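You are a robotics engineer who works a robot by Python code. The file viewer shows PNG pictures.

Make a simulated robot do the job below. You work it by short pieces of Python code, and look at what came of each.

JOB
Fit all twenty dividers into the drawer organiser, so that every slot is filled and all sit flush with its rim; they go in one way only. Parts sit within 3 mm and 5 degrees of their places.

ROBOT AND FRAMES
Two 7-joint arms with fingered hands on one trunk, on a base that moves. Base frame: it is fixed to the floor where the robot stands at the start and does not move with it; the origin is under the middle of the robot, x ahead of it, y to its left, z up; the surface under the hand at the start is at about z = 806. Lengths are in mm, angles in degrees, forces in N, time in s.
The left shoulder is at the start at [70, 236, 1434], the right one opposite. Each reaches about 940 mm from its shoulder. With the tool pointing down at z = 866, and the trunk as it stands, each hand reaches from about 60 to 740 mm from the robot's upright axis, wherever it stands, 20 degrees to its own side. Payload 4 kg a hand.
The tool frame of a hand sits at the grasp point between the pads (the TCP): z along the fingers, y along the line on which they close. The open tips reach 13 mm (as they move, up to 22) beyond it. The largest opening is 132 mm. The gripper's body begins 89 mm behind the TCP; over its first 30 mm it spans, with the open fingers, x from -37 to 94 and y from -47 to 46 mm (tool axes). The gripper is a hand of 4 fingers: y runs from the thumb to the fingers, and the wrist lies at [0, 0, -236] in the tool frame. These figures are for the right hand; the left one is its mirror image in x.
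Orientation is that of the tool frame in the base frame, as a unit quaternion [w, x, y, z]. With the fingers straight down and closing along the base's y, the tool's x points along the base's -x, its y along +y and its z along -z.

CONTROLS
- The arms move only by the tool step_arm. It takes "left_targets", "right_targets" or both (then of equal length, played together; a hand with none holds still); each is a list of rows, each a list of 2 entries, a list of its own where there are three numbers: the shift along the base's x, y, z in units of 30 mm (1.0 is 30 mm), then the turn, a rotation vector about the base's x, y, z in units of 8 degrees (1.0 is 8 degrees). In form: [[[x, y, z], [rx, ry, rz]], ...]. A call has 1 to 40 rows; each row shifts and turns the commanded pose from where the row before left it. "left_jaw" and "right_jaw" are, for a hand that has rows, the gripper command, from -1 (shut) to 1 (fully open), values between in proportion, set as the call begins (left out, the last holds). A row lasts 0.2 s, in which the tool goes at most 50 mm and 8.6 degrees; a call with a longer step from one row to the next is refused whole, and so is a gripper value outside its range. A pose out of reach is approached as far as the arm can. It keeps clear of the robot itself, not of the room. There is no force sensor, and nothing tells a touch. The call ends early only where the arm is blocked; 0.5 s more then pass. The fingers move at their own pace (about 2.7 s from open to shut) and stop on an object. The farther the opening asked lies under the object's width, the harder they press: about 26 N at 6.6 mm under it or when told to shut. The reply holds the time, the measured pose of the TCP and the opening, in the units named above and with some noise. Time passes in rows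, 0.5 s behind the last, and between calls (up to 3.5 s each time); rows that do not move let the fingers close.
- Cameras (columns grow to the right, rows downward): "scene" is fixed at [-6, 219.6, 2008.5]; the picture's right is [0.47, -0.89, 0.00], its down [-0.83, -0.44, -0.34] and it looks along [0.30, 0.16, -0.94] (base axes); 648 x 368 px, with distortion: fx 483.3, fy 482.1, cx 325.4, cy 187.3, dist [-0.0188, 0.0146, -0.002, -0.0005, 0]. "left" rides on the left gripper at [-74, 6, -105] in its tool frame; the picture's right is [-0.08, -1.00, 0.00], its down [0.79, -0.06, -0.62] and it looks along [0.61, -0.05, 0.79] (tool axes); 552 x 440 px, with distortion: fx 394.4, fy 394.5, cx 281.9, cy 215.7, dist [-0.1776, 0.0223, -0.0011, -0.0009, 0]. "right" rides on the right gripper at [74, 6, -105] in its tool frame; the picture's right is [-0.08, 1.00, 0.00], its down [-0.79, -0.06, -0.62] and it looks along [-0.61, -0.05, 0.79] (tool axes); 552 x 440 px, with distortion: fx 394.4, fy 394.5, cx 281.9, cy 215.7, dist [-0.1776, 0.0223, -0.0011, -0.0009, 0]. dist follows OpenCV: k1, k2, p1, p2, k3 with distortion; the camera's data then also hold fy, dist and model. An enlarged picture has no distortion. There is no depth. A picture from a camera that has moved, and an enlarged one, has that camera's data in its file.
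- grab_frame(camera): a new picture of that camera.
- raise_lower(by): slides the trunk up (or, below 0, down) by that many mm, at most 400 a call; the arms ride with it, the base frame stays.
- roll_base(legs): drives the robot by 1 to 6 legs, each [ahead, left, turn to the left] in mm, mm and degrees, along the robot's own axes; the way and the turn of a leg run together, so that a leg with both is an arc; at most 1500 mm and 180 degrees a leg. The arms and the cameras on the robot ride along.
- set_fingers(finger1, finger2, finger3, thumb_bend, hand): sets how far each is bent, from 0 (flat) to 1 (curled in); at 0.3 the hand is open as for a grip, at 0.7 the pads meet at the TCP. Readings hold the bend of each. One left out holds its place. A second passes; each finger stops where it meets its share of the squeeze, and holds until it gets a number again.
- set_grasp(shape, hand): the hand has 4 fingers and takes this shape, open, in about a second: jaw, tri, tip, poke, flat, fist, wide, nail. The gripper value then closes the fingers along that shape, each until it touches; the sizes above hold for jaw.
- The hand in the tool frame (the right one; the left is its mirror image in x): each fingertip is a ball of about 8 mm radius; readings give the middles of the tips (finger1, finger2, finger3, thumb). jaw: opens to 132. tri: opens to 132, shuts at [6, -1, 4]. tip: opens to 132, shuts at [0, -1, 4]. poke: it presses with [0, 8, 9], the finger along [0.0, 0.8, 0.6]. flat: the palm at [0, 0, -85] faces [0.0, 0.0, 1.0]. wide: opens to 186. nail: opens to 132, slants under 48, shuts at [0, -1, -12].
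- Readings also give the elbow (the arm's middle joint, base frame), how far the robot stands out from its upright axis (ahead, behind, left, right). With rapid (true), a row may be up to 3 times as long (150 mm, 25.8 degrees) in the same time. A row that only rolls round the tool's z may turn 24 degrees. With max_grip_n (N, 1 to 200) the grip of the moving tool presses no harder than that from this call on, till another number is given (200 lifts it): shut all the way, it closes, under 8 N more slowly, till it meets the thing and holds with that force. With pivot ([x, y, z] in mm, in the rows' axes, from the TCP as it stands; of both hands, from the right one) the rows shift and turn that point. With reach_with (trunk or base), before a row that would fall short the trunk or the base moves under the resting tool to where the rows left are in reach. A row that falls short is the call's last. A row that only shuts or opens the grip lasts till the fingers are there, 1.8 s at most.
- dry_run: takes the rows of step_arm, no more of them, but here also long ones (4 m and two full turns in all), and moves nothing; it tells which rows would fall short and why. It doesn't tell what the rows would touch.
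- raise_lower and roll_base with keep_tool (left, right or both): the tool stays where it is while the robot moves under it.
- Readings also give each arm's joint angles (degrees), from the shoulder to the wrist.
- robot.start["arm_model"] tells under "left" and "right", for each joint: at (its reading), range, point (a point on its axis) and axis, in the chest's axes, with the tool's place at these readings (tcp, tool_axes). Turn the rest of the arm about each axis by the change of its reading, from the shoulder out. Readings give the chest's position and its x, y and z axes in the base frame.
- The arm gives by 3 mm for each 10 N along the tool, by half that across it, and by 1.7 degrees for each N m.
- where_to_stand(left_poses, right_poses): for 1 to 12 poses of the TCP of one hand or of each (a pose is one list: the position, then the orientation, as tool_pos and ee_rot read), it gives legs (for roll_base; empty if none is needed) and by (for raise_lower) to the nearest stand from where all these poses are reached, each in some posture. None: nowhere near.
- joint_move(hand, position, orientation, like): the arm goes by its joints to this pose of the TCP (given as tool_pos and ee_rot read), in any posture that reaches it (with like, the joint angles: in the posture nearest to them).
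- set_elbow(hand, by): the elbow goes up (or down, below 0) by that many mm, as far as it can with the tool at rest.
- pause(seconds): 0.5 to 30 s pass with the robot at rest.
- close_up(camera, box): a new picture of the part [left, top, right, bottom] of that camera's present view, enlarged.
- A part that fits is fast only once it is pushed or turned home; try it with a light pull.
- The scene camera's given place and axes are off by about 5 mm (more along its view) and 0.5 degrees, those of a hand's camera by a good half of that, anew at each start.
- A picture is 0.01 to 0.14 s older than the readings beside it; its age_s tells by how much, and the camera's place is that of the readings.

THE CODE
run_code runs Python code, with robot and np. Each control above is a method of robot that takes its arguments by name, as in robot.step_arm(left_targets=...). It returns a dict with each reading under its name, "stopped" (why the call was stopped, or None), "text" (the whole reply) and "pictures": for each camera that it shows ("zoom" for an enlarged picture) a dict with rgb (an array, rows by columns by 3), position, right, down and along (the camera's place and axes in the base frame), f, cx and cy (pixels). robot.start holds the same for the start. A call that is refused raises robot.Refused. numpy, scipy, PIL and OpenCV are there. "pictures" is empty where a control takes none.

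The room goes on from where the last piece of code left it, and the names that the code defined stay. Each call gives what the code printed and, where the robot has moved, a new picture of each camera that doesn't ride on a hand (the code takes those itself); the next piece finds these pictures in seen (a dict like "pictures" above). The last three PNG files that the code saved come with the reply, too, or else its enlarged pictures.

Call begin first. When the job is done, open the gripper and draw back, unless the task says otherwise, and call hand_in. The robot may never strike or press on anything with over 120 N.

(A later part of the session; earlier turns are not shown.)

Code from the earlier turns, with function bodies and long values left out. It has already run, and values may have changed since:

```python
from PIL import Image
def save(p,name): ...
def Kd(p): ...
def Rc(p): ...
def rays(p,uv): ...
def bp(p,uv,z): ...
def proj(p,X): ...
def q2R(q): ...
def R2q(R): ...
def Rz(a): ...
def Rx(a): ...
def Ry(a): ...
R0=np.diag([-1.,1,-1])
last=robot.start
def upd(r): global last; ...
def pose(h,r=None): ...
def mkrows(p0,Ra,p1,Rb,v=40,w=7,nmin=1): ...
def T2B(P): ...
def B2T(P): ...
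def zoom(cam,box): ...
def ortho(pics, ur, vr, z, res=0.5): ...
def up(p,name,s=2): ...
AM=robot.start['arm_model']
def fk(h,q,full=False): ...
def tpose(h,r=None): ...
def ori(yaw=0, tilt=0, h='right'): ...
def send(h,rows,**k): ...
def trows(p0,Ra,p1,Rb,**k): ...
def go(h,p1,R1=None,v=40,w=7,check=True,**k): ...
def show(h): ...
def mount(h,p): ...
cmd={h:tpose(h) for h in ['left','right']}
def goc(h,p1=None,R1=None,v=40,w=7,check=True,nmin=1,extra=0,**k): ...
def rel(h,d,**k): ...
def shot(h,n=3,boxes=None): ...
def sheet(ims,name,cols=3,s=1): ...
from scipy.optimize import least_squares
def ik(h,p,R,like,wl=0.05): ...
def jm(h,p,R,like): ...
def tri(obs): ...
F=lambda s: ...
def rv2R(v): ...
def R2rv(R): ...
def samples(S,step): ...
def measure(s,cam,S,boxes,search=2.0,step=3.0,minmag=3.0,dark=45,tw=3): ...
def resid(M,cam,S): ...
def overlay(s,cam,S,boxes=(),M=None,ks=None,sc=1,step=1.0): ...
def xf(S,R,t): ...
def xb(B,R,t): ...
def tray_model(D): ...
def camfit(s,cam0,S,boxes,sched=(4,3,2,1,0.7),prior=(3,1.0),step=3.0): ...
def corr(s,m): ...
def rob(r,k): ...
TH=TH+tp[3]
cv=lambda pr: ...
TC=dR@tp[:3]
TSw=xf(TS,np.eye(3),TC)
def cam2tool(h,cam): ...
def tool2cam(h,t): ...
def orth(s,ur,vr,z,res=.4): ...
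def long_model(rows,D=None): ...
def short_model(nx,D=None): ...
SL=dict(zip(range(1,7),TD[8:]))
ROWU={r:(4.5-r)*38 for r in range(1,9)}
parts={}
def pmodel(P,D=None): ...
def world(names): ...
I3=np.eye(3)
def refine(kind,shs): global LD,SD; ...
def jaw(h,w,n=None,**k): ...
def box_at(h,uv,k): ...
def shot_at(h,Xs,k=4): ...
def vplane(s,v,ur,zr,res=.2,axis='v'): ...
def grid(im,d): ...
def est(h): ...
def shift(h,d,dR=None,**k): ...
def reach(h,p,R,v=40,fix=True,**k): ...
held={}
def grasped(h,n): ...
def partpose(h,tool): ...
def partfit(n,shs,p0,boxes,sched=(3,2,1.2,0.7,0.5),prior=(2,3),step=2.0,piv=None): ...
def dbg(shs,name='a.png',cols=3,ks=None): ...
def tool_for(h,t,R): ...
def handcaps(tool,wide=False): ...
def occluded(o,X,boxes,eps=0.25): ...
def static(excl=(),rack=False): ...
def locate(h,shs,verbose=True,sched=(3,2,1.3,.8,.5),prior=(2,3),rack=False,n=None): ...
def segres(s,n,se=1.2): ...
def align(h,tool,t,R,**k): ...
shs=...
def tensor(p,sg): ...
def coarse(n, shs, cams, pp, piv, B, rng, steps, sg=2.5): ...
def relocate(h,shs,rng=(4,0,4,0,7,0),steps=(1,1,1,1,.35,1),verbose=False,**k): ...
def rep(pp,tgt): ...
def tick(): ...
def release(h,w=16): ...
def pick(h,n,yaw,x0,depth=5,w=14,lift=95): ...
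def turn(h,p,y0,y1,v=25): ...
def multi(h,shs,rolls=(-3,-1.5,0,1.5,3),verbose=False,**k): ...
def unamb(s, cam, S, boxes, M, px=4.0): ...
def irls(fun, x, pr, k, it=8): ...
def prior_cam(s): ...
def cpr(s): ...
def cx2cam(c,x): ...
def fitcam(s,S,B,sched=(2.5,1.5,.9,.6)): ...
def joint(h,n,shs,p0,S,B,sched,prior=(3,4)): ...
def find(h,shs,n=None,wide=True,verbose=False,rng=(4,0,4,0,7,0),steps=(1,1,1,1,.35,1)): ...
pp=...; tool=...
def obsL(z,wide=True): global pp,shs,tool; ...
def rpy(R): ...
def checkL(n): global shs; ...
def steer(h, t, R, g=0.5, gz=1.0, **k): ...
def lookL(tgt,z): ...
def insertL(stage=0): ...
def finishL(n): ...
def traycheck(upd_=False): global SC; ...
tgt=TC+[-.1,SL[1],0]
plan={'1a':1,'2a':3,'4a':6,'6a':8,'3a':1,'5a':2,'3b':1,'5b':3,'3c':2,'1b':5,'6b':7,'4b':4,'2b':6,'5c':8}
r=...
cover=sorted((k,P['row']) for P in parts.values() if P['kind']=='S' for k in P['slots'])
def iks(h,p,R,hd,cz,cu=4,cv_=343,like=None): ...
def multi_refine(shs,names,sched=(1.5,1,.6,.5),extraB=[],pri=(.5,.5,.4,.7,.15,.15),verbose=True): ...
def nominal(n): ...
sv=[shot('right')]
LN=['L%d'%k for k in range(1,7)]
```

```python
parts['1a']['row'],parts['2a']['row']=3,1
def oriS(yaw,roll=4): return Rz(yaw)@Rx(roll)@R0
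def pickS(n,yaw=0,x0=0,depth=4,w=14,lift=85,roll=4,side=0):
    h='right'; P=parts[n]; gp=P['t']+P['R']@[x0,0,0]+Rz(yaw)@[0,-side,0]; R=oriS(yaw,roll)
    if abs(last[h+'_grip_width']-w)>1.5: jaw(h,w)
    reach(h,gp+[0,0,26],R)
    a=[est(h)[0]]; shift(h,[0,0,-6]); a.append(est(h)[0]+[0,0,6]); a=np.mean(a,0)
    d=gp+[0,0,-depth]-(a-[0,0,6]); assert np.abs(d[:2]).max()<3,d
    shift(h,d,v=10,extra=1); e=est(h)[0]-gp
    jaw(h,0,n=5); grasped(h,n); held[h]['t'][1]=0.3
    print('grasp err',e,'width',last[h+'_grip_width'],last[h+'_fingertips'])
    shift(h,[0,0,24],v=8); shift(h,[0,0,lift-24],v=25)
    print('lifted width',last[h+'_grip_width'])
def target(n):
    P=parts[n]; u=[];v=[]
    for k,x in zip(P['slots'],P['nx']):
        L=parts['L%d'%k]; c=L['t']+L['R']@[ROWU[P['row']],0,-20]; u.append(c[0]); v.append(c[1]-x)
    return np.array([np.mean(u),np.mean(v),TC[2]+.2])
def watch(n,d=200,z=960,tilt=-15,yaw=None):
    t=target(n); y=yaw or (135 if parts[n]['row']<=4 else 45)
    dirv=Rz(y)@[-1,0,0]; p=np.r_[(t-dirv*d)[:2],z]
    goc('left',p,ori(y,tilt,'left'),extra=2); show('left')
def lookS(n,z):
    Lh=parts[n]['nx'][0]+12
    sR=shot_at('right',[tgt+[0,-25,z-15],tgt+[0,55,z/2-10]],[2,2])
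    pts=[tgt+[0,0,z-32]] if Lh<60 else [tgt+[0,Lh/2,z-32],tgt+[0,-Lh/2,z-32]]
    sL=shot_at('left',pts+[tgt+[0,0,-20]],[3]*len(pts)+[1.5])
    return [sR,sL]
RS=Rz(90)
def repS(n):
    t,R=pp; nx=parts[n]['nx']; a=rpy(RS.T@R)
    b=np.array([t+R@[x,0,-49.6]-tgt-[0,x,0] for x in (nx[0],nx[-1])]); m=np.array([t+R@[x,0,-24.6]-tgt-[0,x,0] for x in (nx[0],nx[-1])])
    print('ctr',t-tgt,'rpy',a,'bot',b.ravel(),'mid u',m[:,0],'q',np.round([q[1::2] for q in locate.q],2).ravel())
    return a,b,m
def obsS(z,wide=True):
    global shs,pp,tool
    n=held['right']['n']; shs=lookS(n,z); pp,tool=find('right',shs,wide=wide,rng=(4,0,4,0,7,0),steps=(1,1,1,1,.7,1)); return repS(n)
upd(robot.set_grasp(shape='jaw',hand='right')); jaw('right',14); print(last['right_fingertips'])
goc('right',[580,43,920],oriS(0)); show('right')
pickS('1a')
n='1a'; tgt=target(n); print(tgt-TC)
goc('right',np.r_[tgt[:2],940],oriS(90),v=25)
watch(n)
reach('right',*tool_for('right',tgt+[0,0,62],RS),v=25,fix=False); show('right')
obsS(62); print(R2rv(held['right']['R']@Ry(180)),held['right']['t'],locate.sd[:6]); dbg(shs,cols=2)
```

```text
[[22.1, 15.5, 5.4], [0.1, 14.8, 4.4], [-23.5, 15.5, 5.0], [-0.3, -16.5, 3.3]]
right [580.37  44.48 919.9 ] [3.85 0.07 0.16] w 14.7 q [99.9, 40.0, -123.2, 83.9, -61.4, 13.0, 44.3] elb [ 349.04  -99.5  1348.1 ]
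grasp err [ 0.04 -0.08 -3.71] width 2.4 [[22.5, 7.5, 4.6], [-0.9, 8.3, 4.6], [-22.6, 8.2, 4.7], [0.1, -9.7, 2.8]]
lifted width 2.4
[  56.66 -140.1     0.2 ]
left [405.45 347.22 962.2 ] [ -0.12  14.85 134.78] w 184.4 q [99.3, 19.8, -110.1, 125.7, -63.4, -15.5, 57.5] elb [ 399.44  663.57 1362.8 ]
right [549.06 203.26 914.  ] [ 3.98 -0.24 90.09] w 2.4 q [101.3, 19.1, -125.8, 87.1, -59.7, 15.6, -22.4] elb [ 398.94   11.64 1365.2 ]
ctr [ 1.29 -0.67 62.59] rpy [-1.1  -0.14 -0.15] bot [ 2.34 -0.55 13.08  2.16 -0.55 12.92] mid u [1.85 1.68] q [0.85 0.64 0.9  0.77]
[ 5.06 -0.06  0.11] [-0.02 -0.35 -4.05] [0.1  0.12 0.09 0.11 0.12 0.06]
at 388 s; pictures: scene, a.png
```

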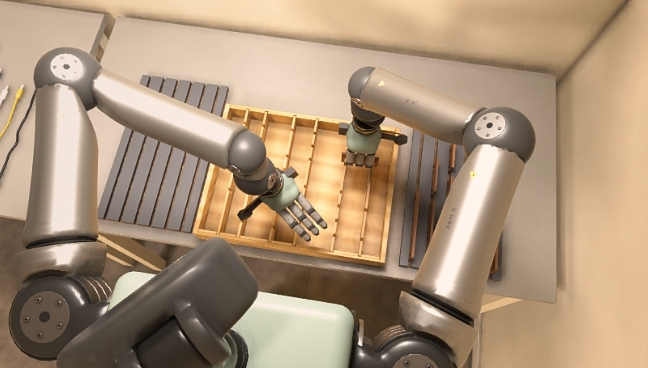

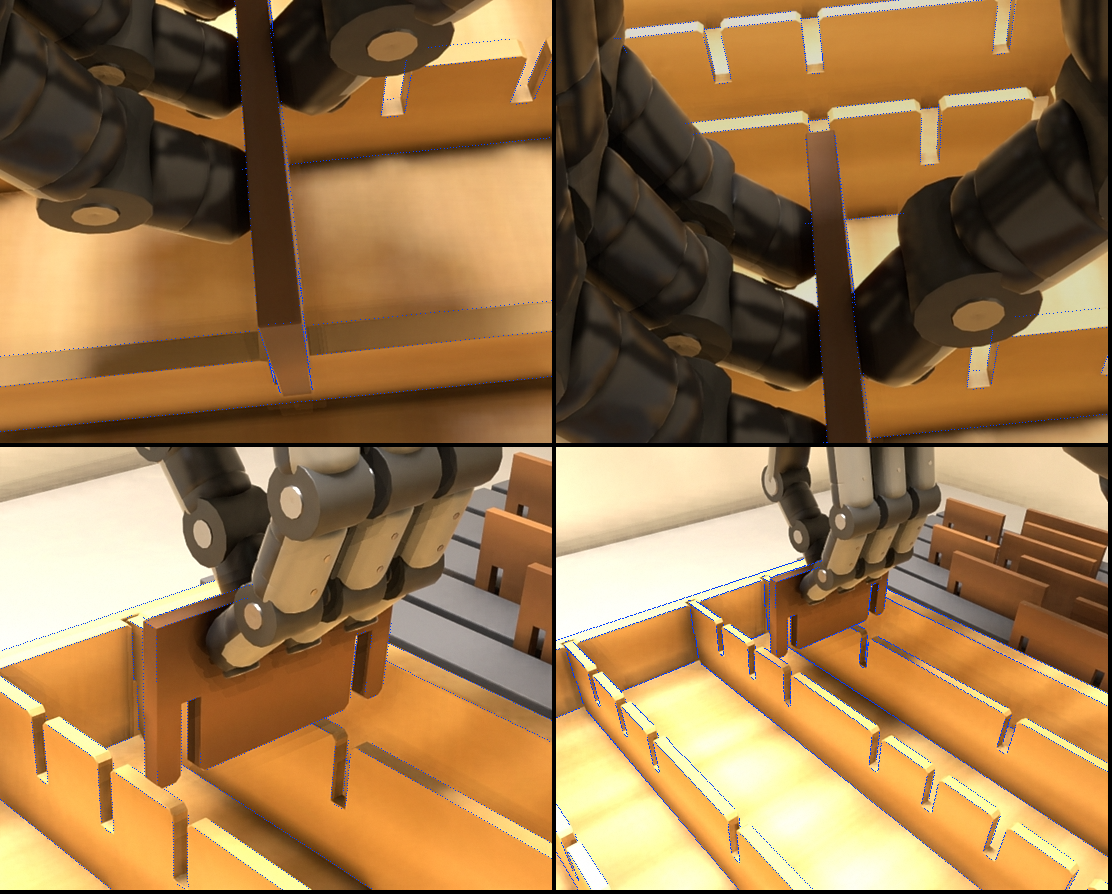

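```python
segres(shs[0],'1a'); print(); segres(shs[1],'1a')
sheet([i[::-1,::-1] for i in overlay(shs[1],shs[1]['cam'],*locate.dbg,ks=[0],sc=2,step=2)],'a.png',1)
```

```text
[-44.4    2.95   0.    44.4    2.95   0.  ] 59 -0.02 0.06 [-1.    0.07]
[-45.9    2.95  -1.5  -45.9    2.95 -46.6 ] 23 0.02 0.36 [ 0.95 -0.32]
[-44.4   -2.95   0.    44.4   -2.95   0.  ] 59 -0.04 0.09 [-0.99  0.11]
[ 43.4   -2.95 -49.6   39.92  -2.95 -49.6 ] 4 -0.36 0.3 [ 0.99 -0.11]
[ 28.07  -2.95 -49.6  -28.07  -2.95 -49.6 ] 31 -0.64 0.28 [ 0.99 -0.11]
[ 37.42  -2.95 -46.6   37.42  -2.95 -26.1 ] 14 0.02 0.27 [-0.99  0.12]
[ 30.57  -2.95 -46.6   30.57  -2.95 -26.1 ] 13 0.23 0.46 [-0.99  0.12]
[-30.57  -2.95 -46.6  -30.57  -2.95 -26.1 ] 10 0.48 0.09 [-0.99  0.14]
[-37.42  -2.95 -46.6  -37.42  -2.95 -26.1 ] 10 -0.16 0.28 [-0.99  0.15]
[-45.9   -2.95  -1.5  -45.9   -2.95 -46.6 ] 23 -0.03 0.33 [ 0.99 -0.16]
[ 45.9   -2.95  -1.5   45.9   -2.95 -46.6 ] 23 -0.22 0.19 [ 0.99 -0.12]

[-44.4    2.95   0.    44.4    2.95   0.  ] 26 0.09 0.17 [0.32 0.95]
[ 43.4    2.95 -49.6   39.92   2.95 -49.6 ] 4 0.11 0.01 [-0.4  -0.92]
[ 28.07   2.95 -49.6  -28.07   2.95 -49.6 ] 56 0.05 0.07 [-0.4  -0.92]
[-39.92   2.95 -49.6  -43.4    2.95 -49.6 ] 4 0.01 0.01 [-0.4  -0.92]
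[ 37.42   2.95 -46.6   37.42   2.95 -26.1 ] 20 0.15 0.05 [-1.   -0.01]
[ 30.57   2.95 -46.6   30.57   2.95 -26.1 ] 4 0.16 0.13 [-1.   -0.02]
[ 32.     2.95 -24.6   36.     2.95 -24.6 ] 4 0.13 0.29 [0.36 0.93]
[-30.57   2.95 -46.6  -30.57   2.95 -26.1 ] 20 -0.31 0.42 [-0.99 -0.11]
[-37.42   2.95 -46.6  -37.42   2.95 -26.1 ] 8 0.05 0.12 [-0.99 -0.12]
[-45.9    2.95  -1.5  -45.9    2.95 -46.6 ] 22 -0.16 0.07 [0.99 0.13]
[ 45.9    2.95  -1.5   45.9    2.95 -46.6 ] 18 0.02 0.06 [ 1.   -0.01]
[-44.4   -2.95   0.    44.4   -2.95   0.  ] 36 -0.01 0.26 [0.32 0.95]
[ 30.57  -2.95 -46.6   30.57  -2.95 -26.1 ] 18 -0.27 0.14 [-1.   -0.01]
[-37.42  -2.95 -46.6  -37.42  -2.95 -26.1 ] 18 -0.35 0.2 [-0.99 -0.11]
[ 45.9   -2.95  -1.5   45.9   -2.95 -46.6 ] 45 0.06 0.39 [ 1.   -0.02]
at 388 s; pictures: a.png
```

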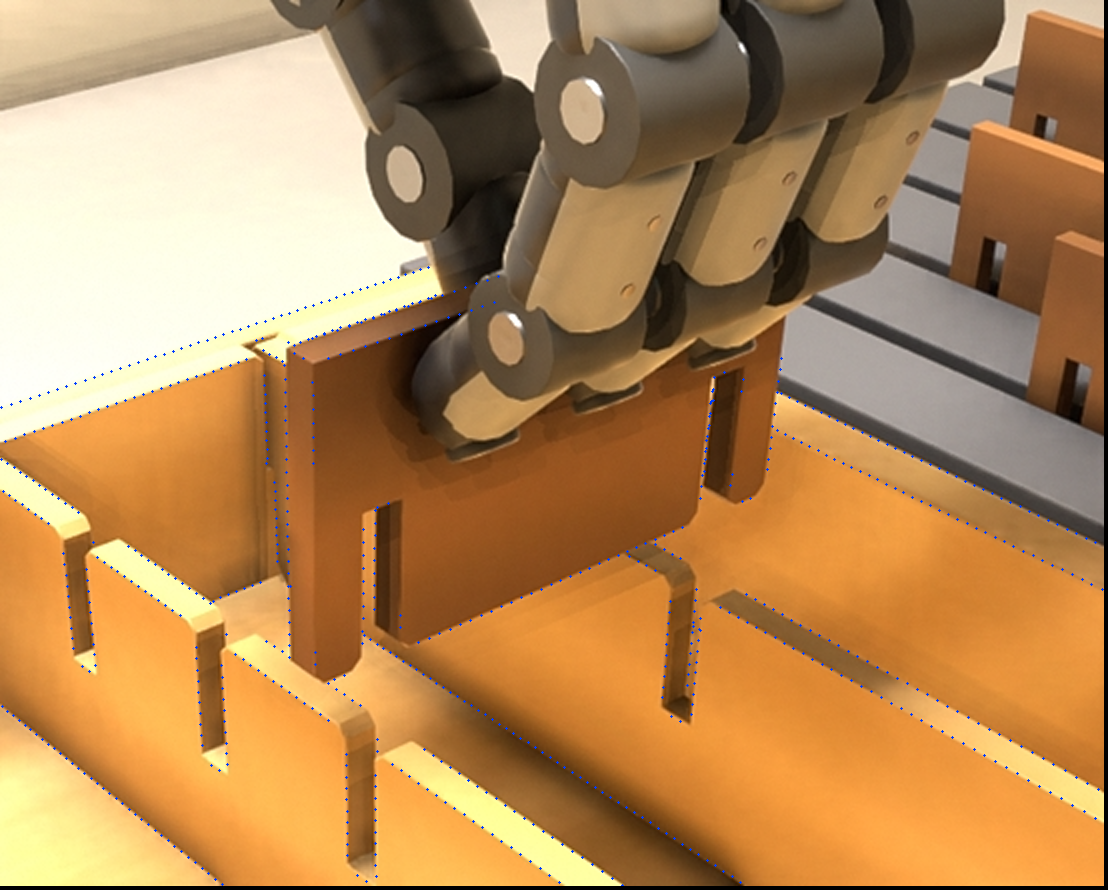

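```python
def errS():
    n=held['right']['n']; t,R=pp; nx=parts[n]['nx']
    return rpy(RS.T@R),np.array([t+R@[x,0,-49.6]-tgt-[0,x,0] for x in (nx[0],nx[-1])]),np.array([t+R@[x,0,-24.6]-tgt-[0,x,0] for x in (nx[0],nx[-1])])
def okfit(): assert locate.q[1][3]>.55 and locate.q[1][1]>.65 and locate.q[0][1]>.55,'weak fit'
def insertS(stage=0,zend=19.5):
    h='right'
    if stage<=0:
        okfit(); align(h,tool,tgt+[0,0,54],RS,w=3); obsS(54)
    if stage<=1:
        for i in range(5):
            okfit(); a,b,m=errS()
            if np.abs(b[:,:2]).max()<.9 and np.abs(a).max()<1: break
            steer(h,tgt+[0,0,54],RS,.6); obsS(54)
        else: raise RuntimeError('no convergence')
        steer(h,tgt+[0,0,43],RS,v=3); a,b,m=obsS(43); okfit()
        assert b[:,2].max()<-3.5 and np.abs(a).max()<2,'caught at entry'
    if stage<=2:
        for i in range(3):
            steer(h,tgt+[0,0,28.5],RS,.6); a,b,m=obsS(28); okfit()
            assert np.abs(a).max()<2.5 and pp[0][2]-tgt[2]<31,'caught'
            if np.abs(m[:,0]).max()<.8 and np.abs(b[:,1]).max()<.8: break
    steer(h,tgt+[0,0,zend],RS,v=3); a,b,m=obsS(zend); okfit()
    assert m[:,2].max()<-3 and np.abs(a).max()<2.5,'caught at half depth'
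insertS(); dbg(shs,cols=2)
```

```text
ctr [-0.17  0.27 54.1 ] rpy [-0.04 -0.06  0.39] bot [-0.36  0.33  4.53  0.11  0.33  4.46] mid u [-0.38  0.09] q [0.84 0.72 0.88 0.88]
ctr [-0.42 -0.21 42.76] rpy [-0.15 -0.04 -0.07] bot [-0.25 -0.17 -6.81 -0.34 -0.17 -6.86] mid u [-0.31 -0.4 ] q [0.85 0.76 0.87 0.8 ]
ctr [-1.33  0.82 27.76] rpy [-0.14  0.29 -0.09] bot [ -1.15   0.56 -22.01  -1.26   0.56 -21.66] mid u [-1.21 -1.32] q [0.85 0.74 0.85 0.84]
ctr [ 0.49  0.7  28.42] rpy [ 0.28 -0.3  -0.04] bot [  0.27   0.97 -21.     0.23   0.97 -21.36] mid u [0.39 0.35] q [0.83 0.83 0.83 0.8 ]
ctr [-0.15  0.31 29.49] rpy [ 0.14 -0.22 -0.  ] bot [ -0.27   0.5  -19.97  -0.27   0.5  -20.24] mid u [-0.21 -0.21] q [0.83 0.73 0.86 0.74]
ctr [-0.07 -0.19 18.91] rpy [-0.01  0.13 -0.04] bot [ -0.04  -0.31 -30.77  -0.09  -0.31 -30.62] mid u [-0.05 -0.09] q [0.89 0.77 0.87 0.83]
at 394 s; pictures: scene, a.png
```

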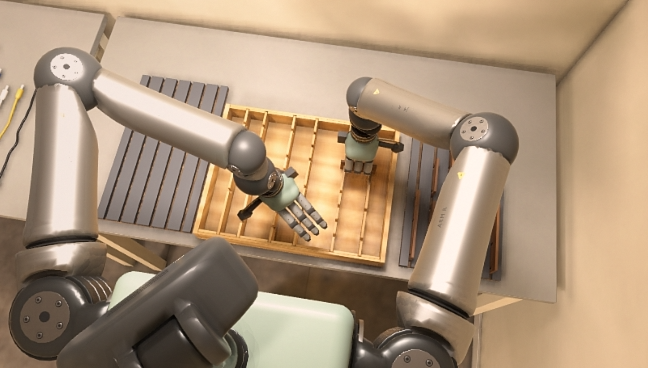

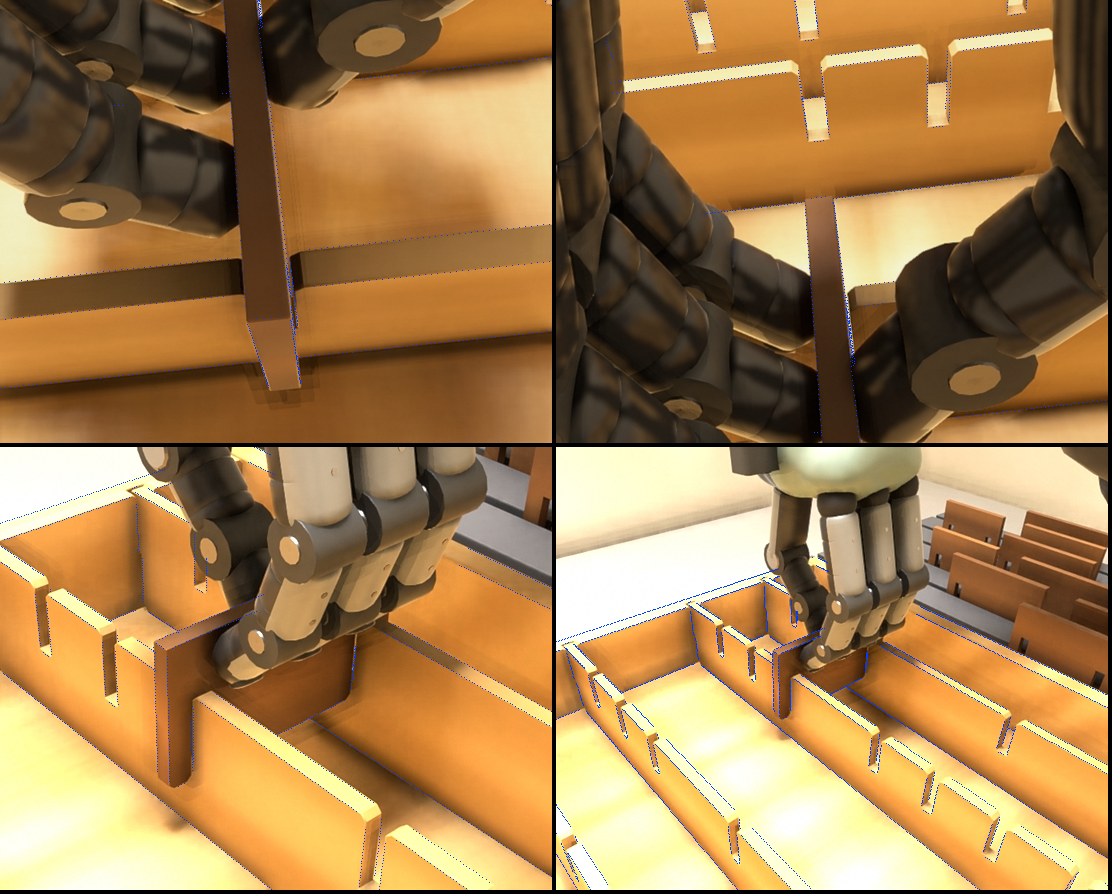

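```python
def checkS(n,z0=0):
    global shs,pp
    P=parts[n]; P['t'],P['R']=tgt+[0,0,z0],RS.copy()
    sL=shot_at('left',[tgt+[0,0,-15],tgt+[0,0,-20]],[3 if P['nx'][0]<48 else 2.2,1.5]); sR=shot_at('right',[tgt+[0,0,-10]],2)
    shs=[sR,sL]
    for s in shs: fitcam(s,*static([n]))
    p1,c,sc=coarse(n,[sL],[sL['cam']],(tgt+[0,0,12],RS),tgt,static([n])[1],(0,0,13,0,3,0),(1,1,.5,1,.5,1),sg=1.5)
    P['t'],P['R']=p1
    pp,_=find(None,shs,n=n,wide=False); P['t'],P['R']=pp; P['placed']=True; repS(n)
    ends=[(pp[0]+pp[1]@[x,0,0]-TC)[2] for x in (P['nx'][0]+12,P['nx'][-1]-12)]; print(n,'top ends over rim',np.array(ends)); return np.array(ends)
def finishS(n):
    release('right',14); shift('right',[0,0,20],v=10); shift('right',[0,-40,55]); return checkS(n)
steer('right',tgt+[0,0,13.5],RS,v=3)
finishS('1a'); dbg(shs,cols=2)
```

```text
ctr [0.23 0.01 0.1 ] rpy [-0.61 -0.03  0.  ] bot [  0.76   0.03 -49.48   0.77   0.03 -49.52] mid u [0.5 0.5] q [0.66 0.63 0.84 0.91]
1a top ends over rim [0.32 0.27]
at 399 s; pictures: scene, a.png
```

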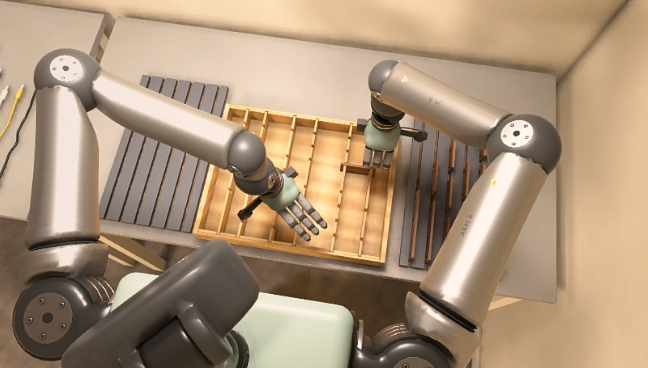

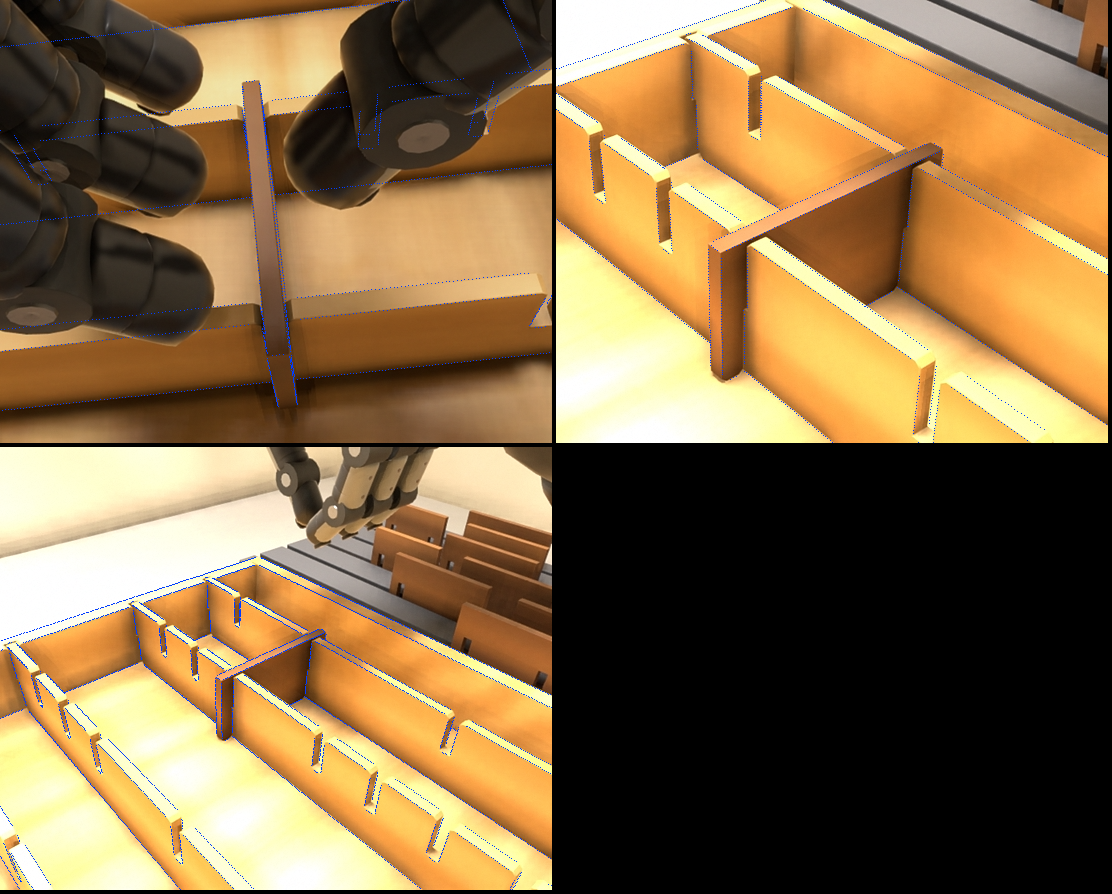

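```python
def fetch(n,yaw=0,**k):
    P=parts[n]
    y0=np.degrees(np.arctan2(-cmd['right'][1][1,0],-cmd['right'][1][0,0]))
    goc('right',np.r_[P['t'][:2],925],oriS(yaw,5),v=45); show('right')
    pickS(n,yaw,roll=5,**k)
def bring(n,**k):
    global tgt
    tgt=target(n); watch(n,**k)
    goc('right',np.r_[tgt[:2],937],oriS(90,5),v=30)
    reach('right',*tool_for('right',tgt+[0,0,62],RS),v=25,fix=False); show('right')
    obsS(62); dbg(shs,'a.png',cols=3)
def doS(n,yaw=0,zend=19.5,**k):
    fetch(n,yaw,**k); bring(n); insertS()
    if zend<19: steer('right',tgt+[0,0,zend],RS,v=3)
    e=finishS(n); dbg(shs[1:],'b.png',cols=2); return e
fetch('1b'); bring('1b')
```

```text
right [421.59  45.2  926.5 ] [ 5.15  0.22 -0.17] w 14.5 q [100.6, 61.6, -119.2, 119.9, -65.9, -2.6, 55.8] elb [ 251.58 -190.71 1337.2 ]
grasp err [ 0.13 -0.32 -5.55] width 3.1 [[23.4, 8.8, 4.7], [0.7, 6.6, 5.1], [-23.4, 6.3, 4.6], [0.6, -9.5, 3.1]]
lifted width 3.1
left [612.55 458.57 961.2 ] [ 0.12 15.06 45.06] w 184.4 q [102.3, 13.7, -129.0, 64.7, -58.3, 40.3, -79.8] elb [ 407.15  630.97 1370.5 ]
right [471.09 313.91 912.9 ] [ 5.46  0.25 90.36] w 2.6 q [95.2, 10.8, -113.6, 93.7, -68.0, 8.8, -8.1] elb [ 412.31   65.15 1337.5 ]
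ctr [ 0.64 -1.53 61.63] rpy [ 0.36 -0.23  0.52] bot [-0.36 -1.34 12.34  1.02 -1.33 11.73] mid u [-0.2   1.18] q [0.84 0.81 0.81 0.92]
at 418 s; pictures: scene, a.png
```

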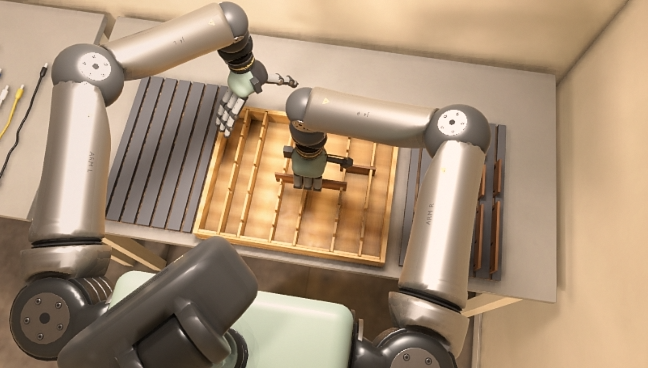

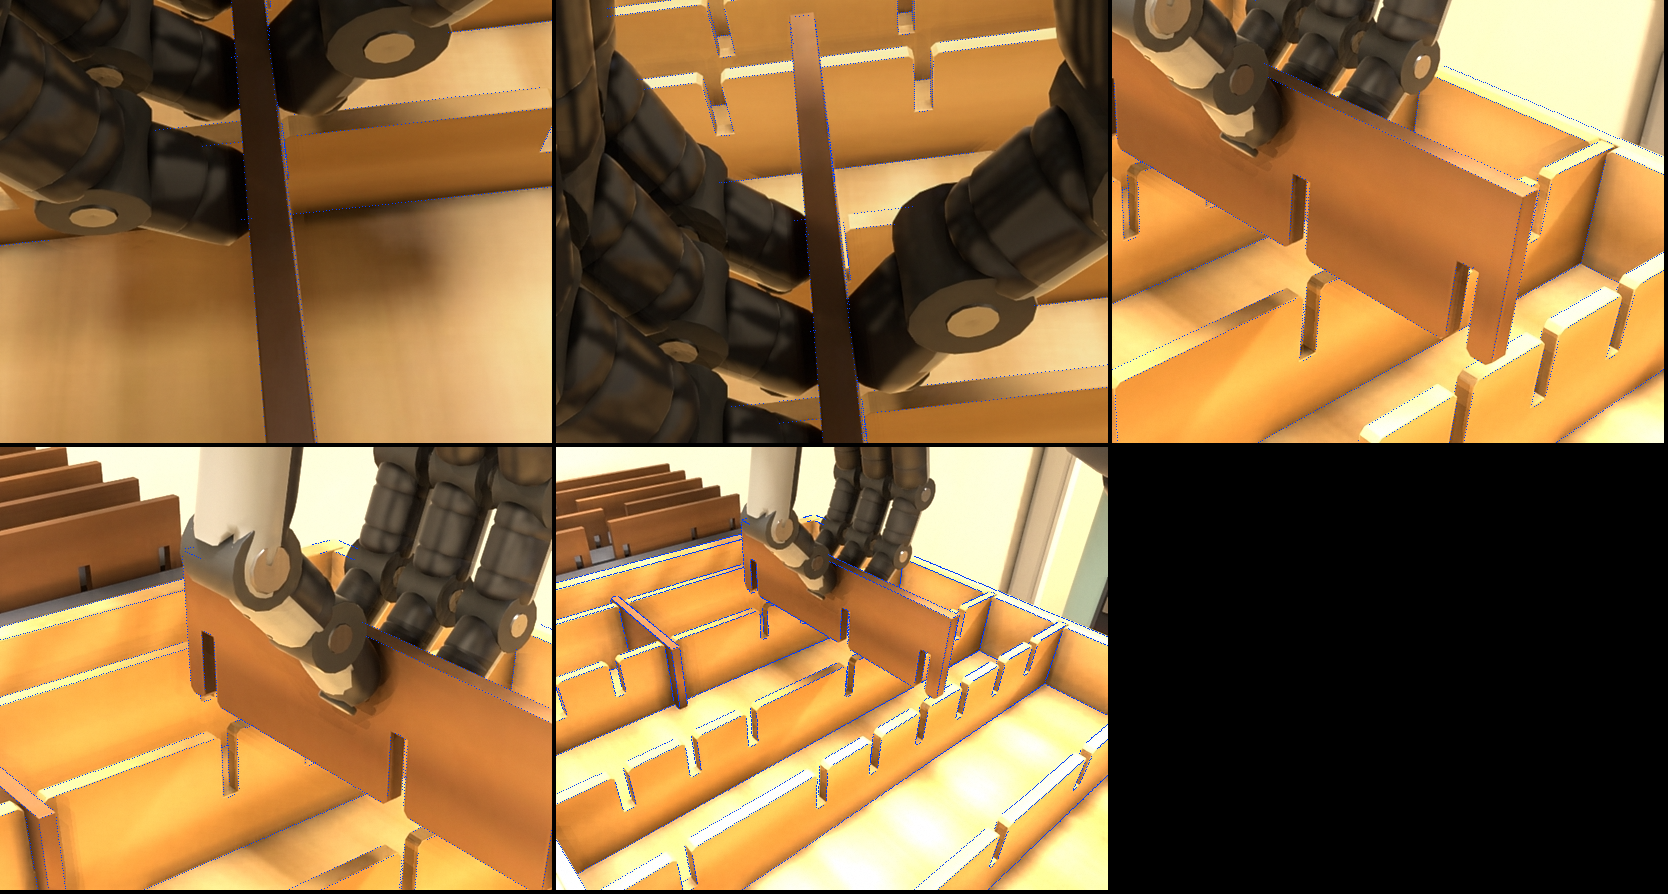

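```python
def zen(): return float(np.clip(-held['right']['t'][2]+15,17,20.5))
def doS(n,yaw=0,low=0,**k):
    fetch(n,yaw,**k); bring(n); insertS(zend=zen())
    if low: steer('right',tgt+[0,0,zen()-low],RS,v=3)
    e=finishS(n); dbg(shs[1:],'b.png',cols=2); return e
print(zen()); insertS(zend=zen()); finishS('1b'); dbg(shs[1:],'b.png',cols=2)
```

```text
19.900740876597276
ctr [-0.39  0.6  53.82] rpy [-0.11 -0.3  -0.01] bot [-0.28  0.85  4.61 -0.31  0.86  3.83] mid u [-0.33 -0.36] q [0.88 0.82 0.81 0.91]
ctr [-0.71  0.11 44.2 ] rpy [-0.33 -0.24 -0.04] bot [-0.36  0.32 -5.08 -0.48  0.32 -5.71] mid u [-0.51 -0.63] q [0.88 0.76 0.81 0.91]
ctr [-0.04  0.14 28.83] rpy [0.01 0.64 0.31] bot [ -0.46  -0.42 -21.61   0.36  -0.41 -19.92] mid u [-0.45  0.37] q [0.88 0.97 0.79 0.86]
ctr [ 0.7   0.82 19.65] rpy [0.47 0.65 0.23] bot [ -0.02   0.25 -30.81   0.6    0.26 -29.08] mid u [0.18 0.8 ] q [0.88 0.96 0.77 0.85]
ctr [ 0.35 -0.07  0.06] rpy [ 0.06 -0.1   0.41] bot [ -0.24   0.01 -49.41   0.84   0.01 -49.66] mid u [-0.21  0.87] q [0.59 0.75 0.8  0.9 ]
1b top ends over rim [0.41 0.12]
at 427 s; pictures: scene, b.png
```

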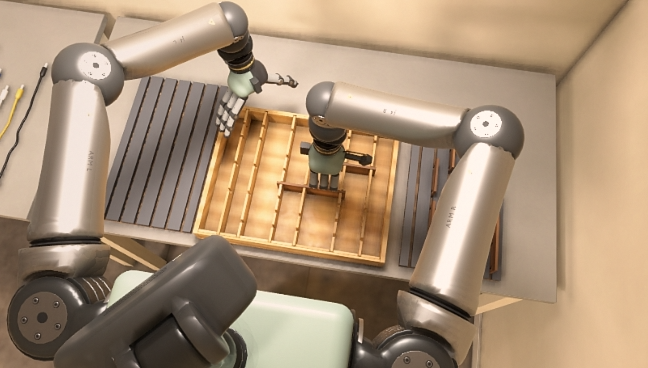

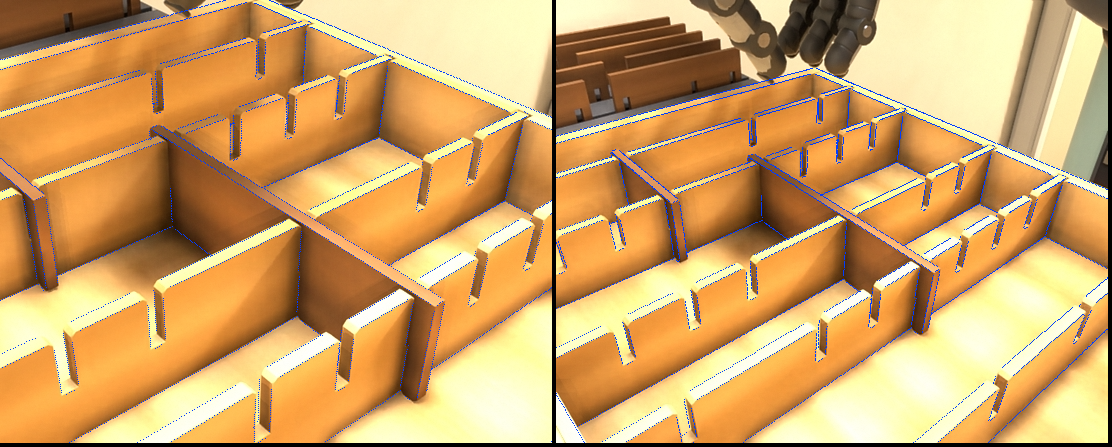

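```python
def finishS(n):
    release('right',14); shift('right',[0,0,20],v=10); shift('right',[0,-40,55]); e=checkS(n)
    multi_refine(shs,['L%d'%k for k in parts[n]['slots']],sched=(1.2,.8,.5),extraB=handcaps(cam2tool('right',shs[0]['cam'])),pri=(.4,.25,.05,.4,.02,.06))
    return e
multi_refine(shs,['L3','L4','L5'],sched=(1.2,.8,.5),extraB=handcaps(cam2tool('right',shs[0]['cam'])),pri=(.4,.25,.05,.4,.02,.06))
e=doS('2a',low=5)
if e.max()<1: doS('3b',x0=2)
```

```text
L3 [-0.55  0.11  0.16] [0.16 0.02 0.02] sd [0.07 0.05 0.04]
L4 [-0.21  0.2   0.2 ] [-0.05 -0.01  0.02] sd [0.05 0.06 0.04]
L5 [0.38 0.07 0.11] [ 0.04  0.01 -0.02] sd [0.08 0.08 0.05]
right 192 0.83
left 2885 0.78
right [555.86   4.04 927.7 ] [5.13 0.1  0.05] w 13.8 q [91.8, 50.7, -107.6, 86.7, -70.7, 6.1, 36.3] elb [ 307.3  -147.06 1320.5 ]
grasp err [ 1.08  1.48 -3.03] width 0.3 [[23.1, 7.8, 5.5], [0.0, 7.3, 5.5], [-23.1, 6.9, 4.8], [0.8, -10.5, 3.1]]
lifted width 0.4
left [482.13 349.02 963.6 ] [  0.13  14.91 134.93] w 184.4 q [93.8, 22.9, -102.8, 111.9, -67.2, -11.4, 42.4] elb [ 399.24  678.5  1326.9 ]
right [625.18 203.98 914.7 ] [ 5.04 -0.32 90.01] w 0.4 q [93.3, 10.9, -120.0, 58.8, -68.9, 21.4, -40.4] elb [ 411.9    62.34 1326.6 ]
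ctr [ 0.16 -2.27 61.96] rpy [-1.01  0.04  0.32] bot [ 0.84 -2.3  12.34  1.23 -2.3  12.39] mid u [0.4  0.78] q [0.76 0.76 0.87 0.75]
ctr [ 0.14  0.65 54.51] rpy [ 0.01 -0.13 -0.1 ] bot [0.19 0.76 4.98 0.07 0.76 4.83] mid u [0.19 0.08] q [0.79 0.76 0.87 0.79]
ctr [ 0.25  0.5  42.71] rpy [ 0.19 -0.06 -0.16] bot [ 0.18  0.56 -6.85 -0.02  0.56 -6.93] mid u [0.26 0.07] q [0.78 0.77 0.88 0.79]
ctr [-1.03  1.21 28.57] rpy [-0.19  0.16 -0.19] bot [ -0.75   1.08 -21.12  -0.98   1.08 -20.93] mid u [-0.83 -1.06] q [0.75 0.79 0.86 0.73]
ctr [-0.05  0.18 28.44] rpy [ 0.19  0.04 -0.15] bot [ -0.12   0.15 -21.18  -0.3    0.15 -21.13] mid u [-0.04 -0.22] q [0.77 0.82 0.86 0.69]
ctr [-0.12 -0.37 18.31] rpy [ 0.13  0.18 -0.2 ] bot [ -0.12  -0.53 -31.39  -0.36  -0.53 -31.18] mid u [-0.06 -0.3 ] q [0.81 0.84 0.79 0.81]
ctr [0.17 0.04 0.13] rpy [-0.08  0.04 -0.33] bot [  0.44   0.   -49.49   0.04   0.   -49.44] mid u [0.4  0.01] q [0.67 0.61 0.79 0.94]
2a top ends over rim [0.3  0.37]
L5 [ 0.22 -0.13  0.12] [-0.15  0.   -0.09] sd [0.08 0.08 0.05]
L6 [0.27 0.03 0.21] [-0.04 -0.01 -0.08] sd [0.08 0.08 0.04]
right 254 0.82
left 1524 0.82
right [513.02 -40.2  925.5 ] [5.01 0.12 0.05] w 14.0 q [90.3, 59.8, -105.9, 93.1, -71.7, 3.5, 33.0] elb [ 264.25 -179.54 1316.9 ]
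grasp err [-0.39  1.28 -3.66] width 0.1 [[23.0, 6.8, 6.1], [-0.2, 7.6, 5.5], [-22.8, 8.5, 5.0], [-0.4, -10.1, 4.2]]
lifted width 0.2
left [482.99 498.69 961.6 ] [ -0.    14.88 134.8 ] w 184.4 q [93.3, 48.3, -105.3, 120.0, -64.0, -11.0, 24.0] elb [ 321.5   813.31 1330.  ]
right [626.1  362.38 912.5 ] [ 4.75 -0.1  89.61] w 0.1 q [91.3, -15.9, -131.5, 35.3, -66.5, 37.8, -32.5] elb [ 391.7   219.33 1303.8 ]
ctr [ 2.2  -0.66 60.1 ] rpy [-0.35 -0.82 -0.19] bot [ 2.61  0.04 10.94  2.41  0.05 10.08] mid u [2.45 2.25] q [0.84 0.84 0.78 0.76]
ctr [ 0.5  -0.55 54.75] rpy [ 0.15 -0.18 -0.15] bot [ 0.44 -0.39  5.24  0.29 -0.39  5.05] mid u [0.51 0.35] q [0.83 0.89 0.74 0.74]
ctr [ 0.17  1.19 43.59] rpy [ 0.12  0.06 -0.01] bot [ 0.07  1.13 -6.05  0.05  1.13 -5.98] mid u [0.12 0.11] q [0.88 0.89 0.77 0.81]
ctr [ 0.03  0.89 28.67] rpy [0.39 0.04 0.07] bot [ -0.35   0.85 -20.95  -0.28   0.85 -20.91] mid u [-0.18 -0.11] q [0.84 0.87 0.77 0.74]
ctr [ 0.24  0.61 28.28] rpy [-0.06  0.52  0.12] bot [  0.23   0.15 -21.59   0.36   0.15 -21.04] mid u [0.21 0.33] q [0.86 0.89 0.79 0.74]
ctr [-0.15 -0.33 18.17] rpy [-0.01 -0.09  0.04] bot [ -0.16  -0.25 -31.38  -0.12  -0.25 -31.48] mid u [-0.16 -0.12] q [0.82 0.87 0.8  0.75]
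ctr [-0.22 -0.11  0.12] rpy [-0.17 -0.05 -0.08] bot [ -0.04  -0.06 -49.45  -0.12  -0.06 -49.5 ] mid u [-0.11 -0.19] q [0.72 0.85 0.79 0.89]
3b top ends over rim [0.36 0.28]
L3 [-0.51  0.06  0.17] [ 0.1   0.01 -0.01] sd [0.08 0.08 0.04]
L4 [-0.57 -0.01  0.2 ] [ 0.05 -0.01 -0.01] sd [0.06 0.09 0.04]
right 239 0.82
left 2023 0.75
at 482 s; pictures: scene, a.png, b.png
```

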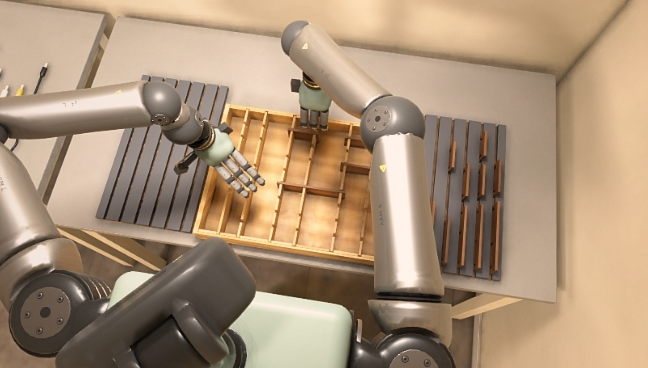

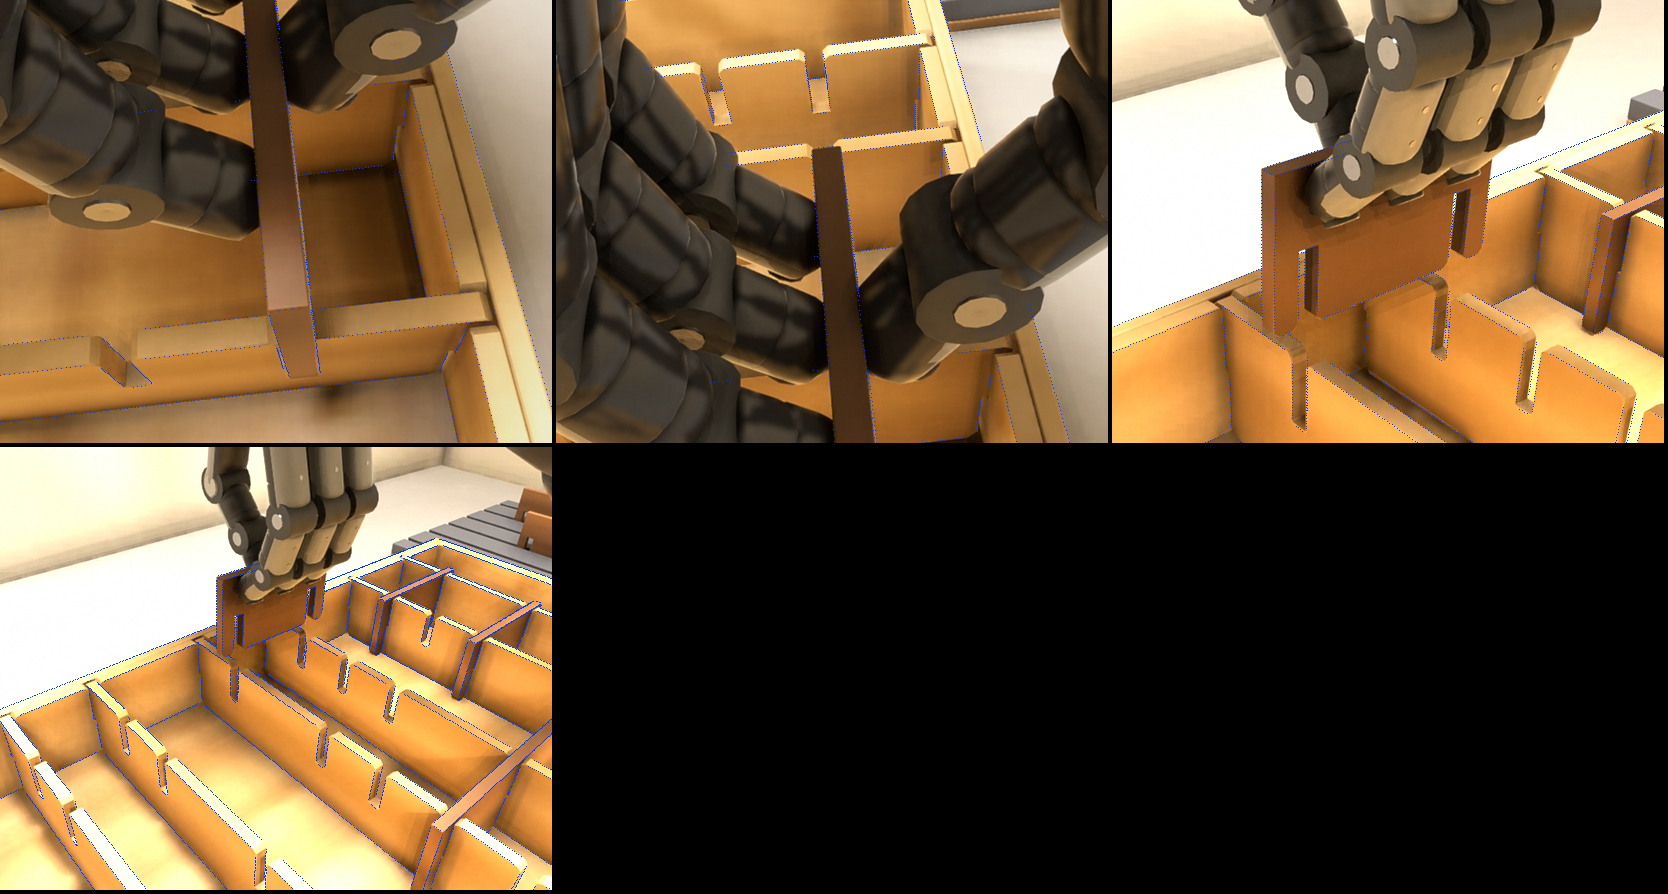

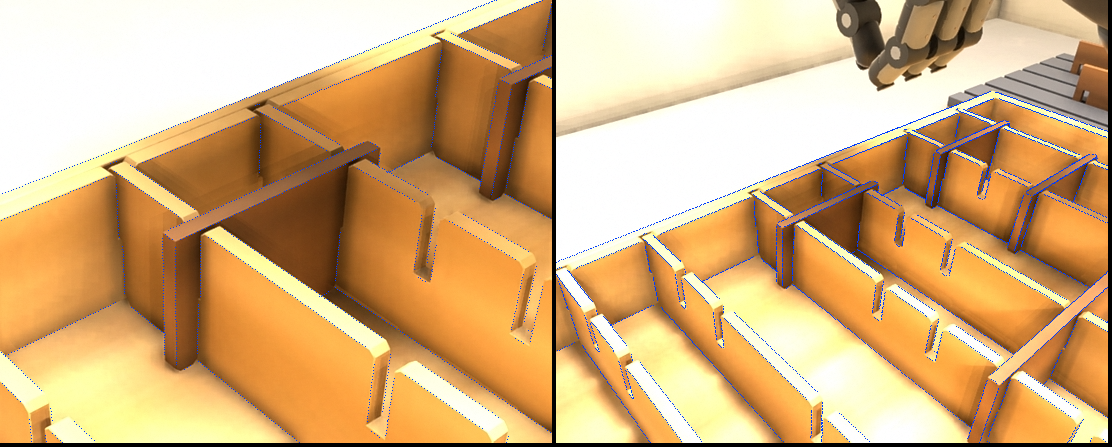

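```python
def base_to(v):
    x,y,hd=last['robot x, y, heading']; cur=B2T([x,y,0]); d=Rz(TH-hd)@np.array([-4-cur[0],v-cur[1],0])
    r=upd(robot.roll_base(legs=[[float(d[0]),float(d[1]),float(TH-hd)]],keep_tool='both')); print('base',r['stopped'],B2T(r['robot x, y, heading'][:2]+[0]),r['robot x, y, heading'][2])
    assert not r['stopped']
    upd(robot.pause(seconds=.5))
    for h in cmd: cmd[h]=est(h); show(h)
x,y,hd=last['robot x, y, heading']; print(B2T([x,y,0]))
fetch('3a')
goc('left',[490,640,965],ori(135,-15,'left'))
goc('right',[520,300,940],oriS(90,5),v=30)
base_to(532)
bring('3a')
```

```text
[ -3.49 341.97   0.  ]
right [619.27 -38.85 921.6 ] [4.88 0.71 0.19] w 14.7 q [91.2, 41.7, -109.6, 62.5, -72.0, 14.0, 22.1] elb [ 344.58 -106.23 1309.2 ]
grasp err [ 0.69  0.16 -4.73] width 2.9 [[23.2, 6.5, 5.3], [0.3, 7.0, 5.5], [-22.2, 6.5, 4.7], [0.0, -11.0, 3.3]]
lifted width 3.1
base None [ -6.49 530.44   0.  ] 18.4
left [488.03 643.81 967.2 ] [ -0.02  14.99 134.91] w 184.4 q [89.1, 40.6, -98.9, 117.0, -68.7, -12.7, 29.0] elb [ 353.44  968.03 1314.9 ]
right [519.71 299.75 938.2 ] [ 5.18  0.07 89.94] w 2.9 q [99.8, 36.4, -118.5, 95.7, -69.4, 9.8, -31.8] elb [ 359.21  111.47 1358.5 ]
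left [483.2  633.41 959.4 ] [ -0.    14.99 135.02] w 184.4 q [89.2, 39.4, -98.6, 117.9, -69.4, -13.0, 31.2] elb [ 356.83  962.37 1307.4 ]
right [623.12 491.94 913.4 ] [ 4.7   0.14 89.94] w 2.9 q [91.9, -3.0, -119.7, 47.5, -71.3, 24.7, -37.1] elb [ 410.1   340.62 1310.8 ]
ctr [ 0.25 -2.63 62.77] rpy [-1.69 -0.51  0.46] bot [ 1.51 -2.18 13.42  1.91 -2.17 12.97] mid u [0.78 1.17] q [0.81 0.7  0.72 0.73]
at 508 s; pictures: scene, a.png
```

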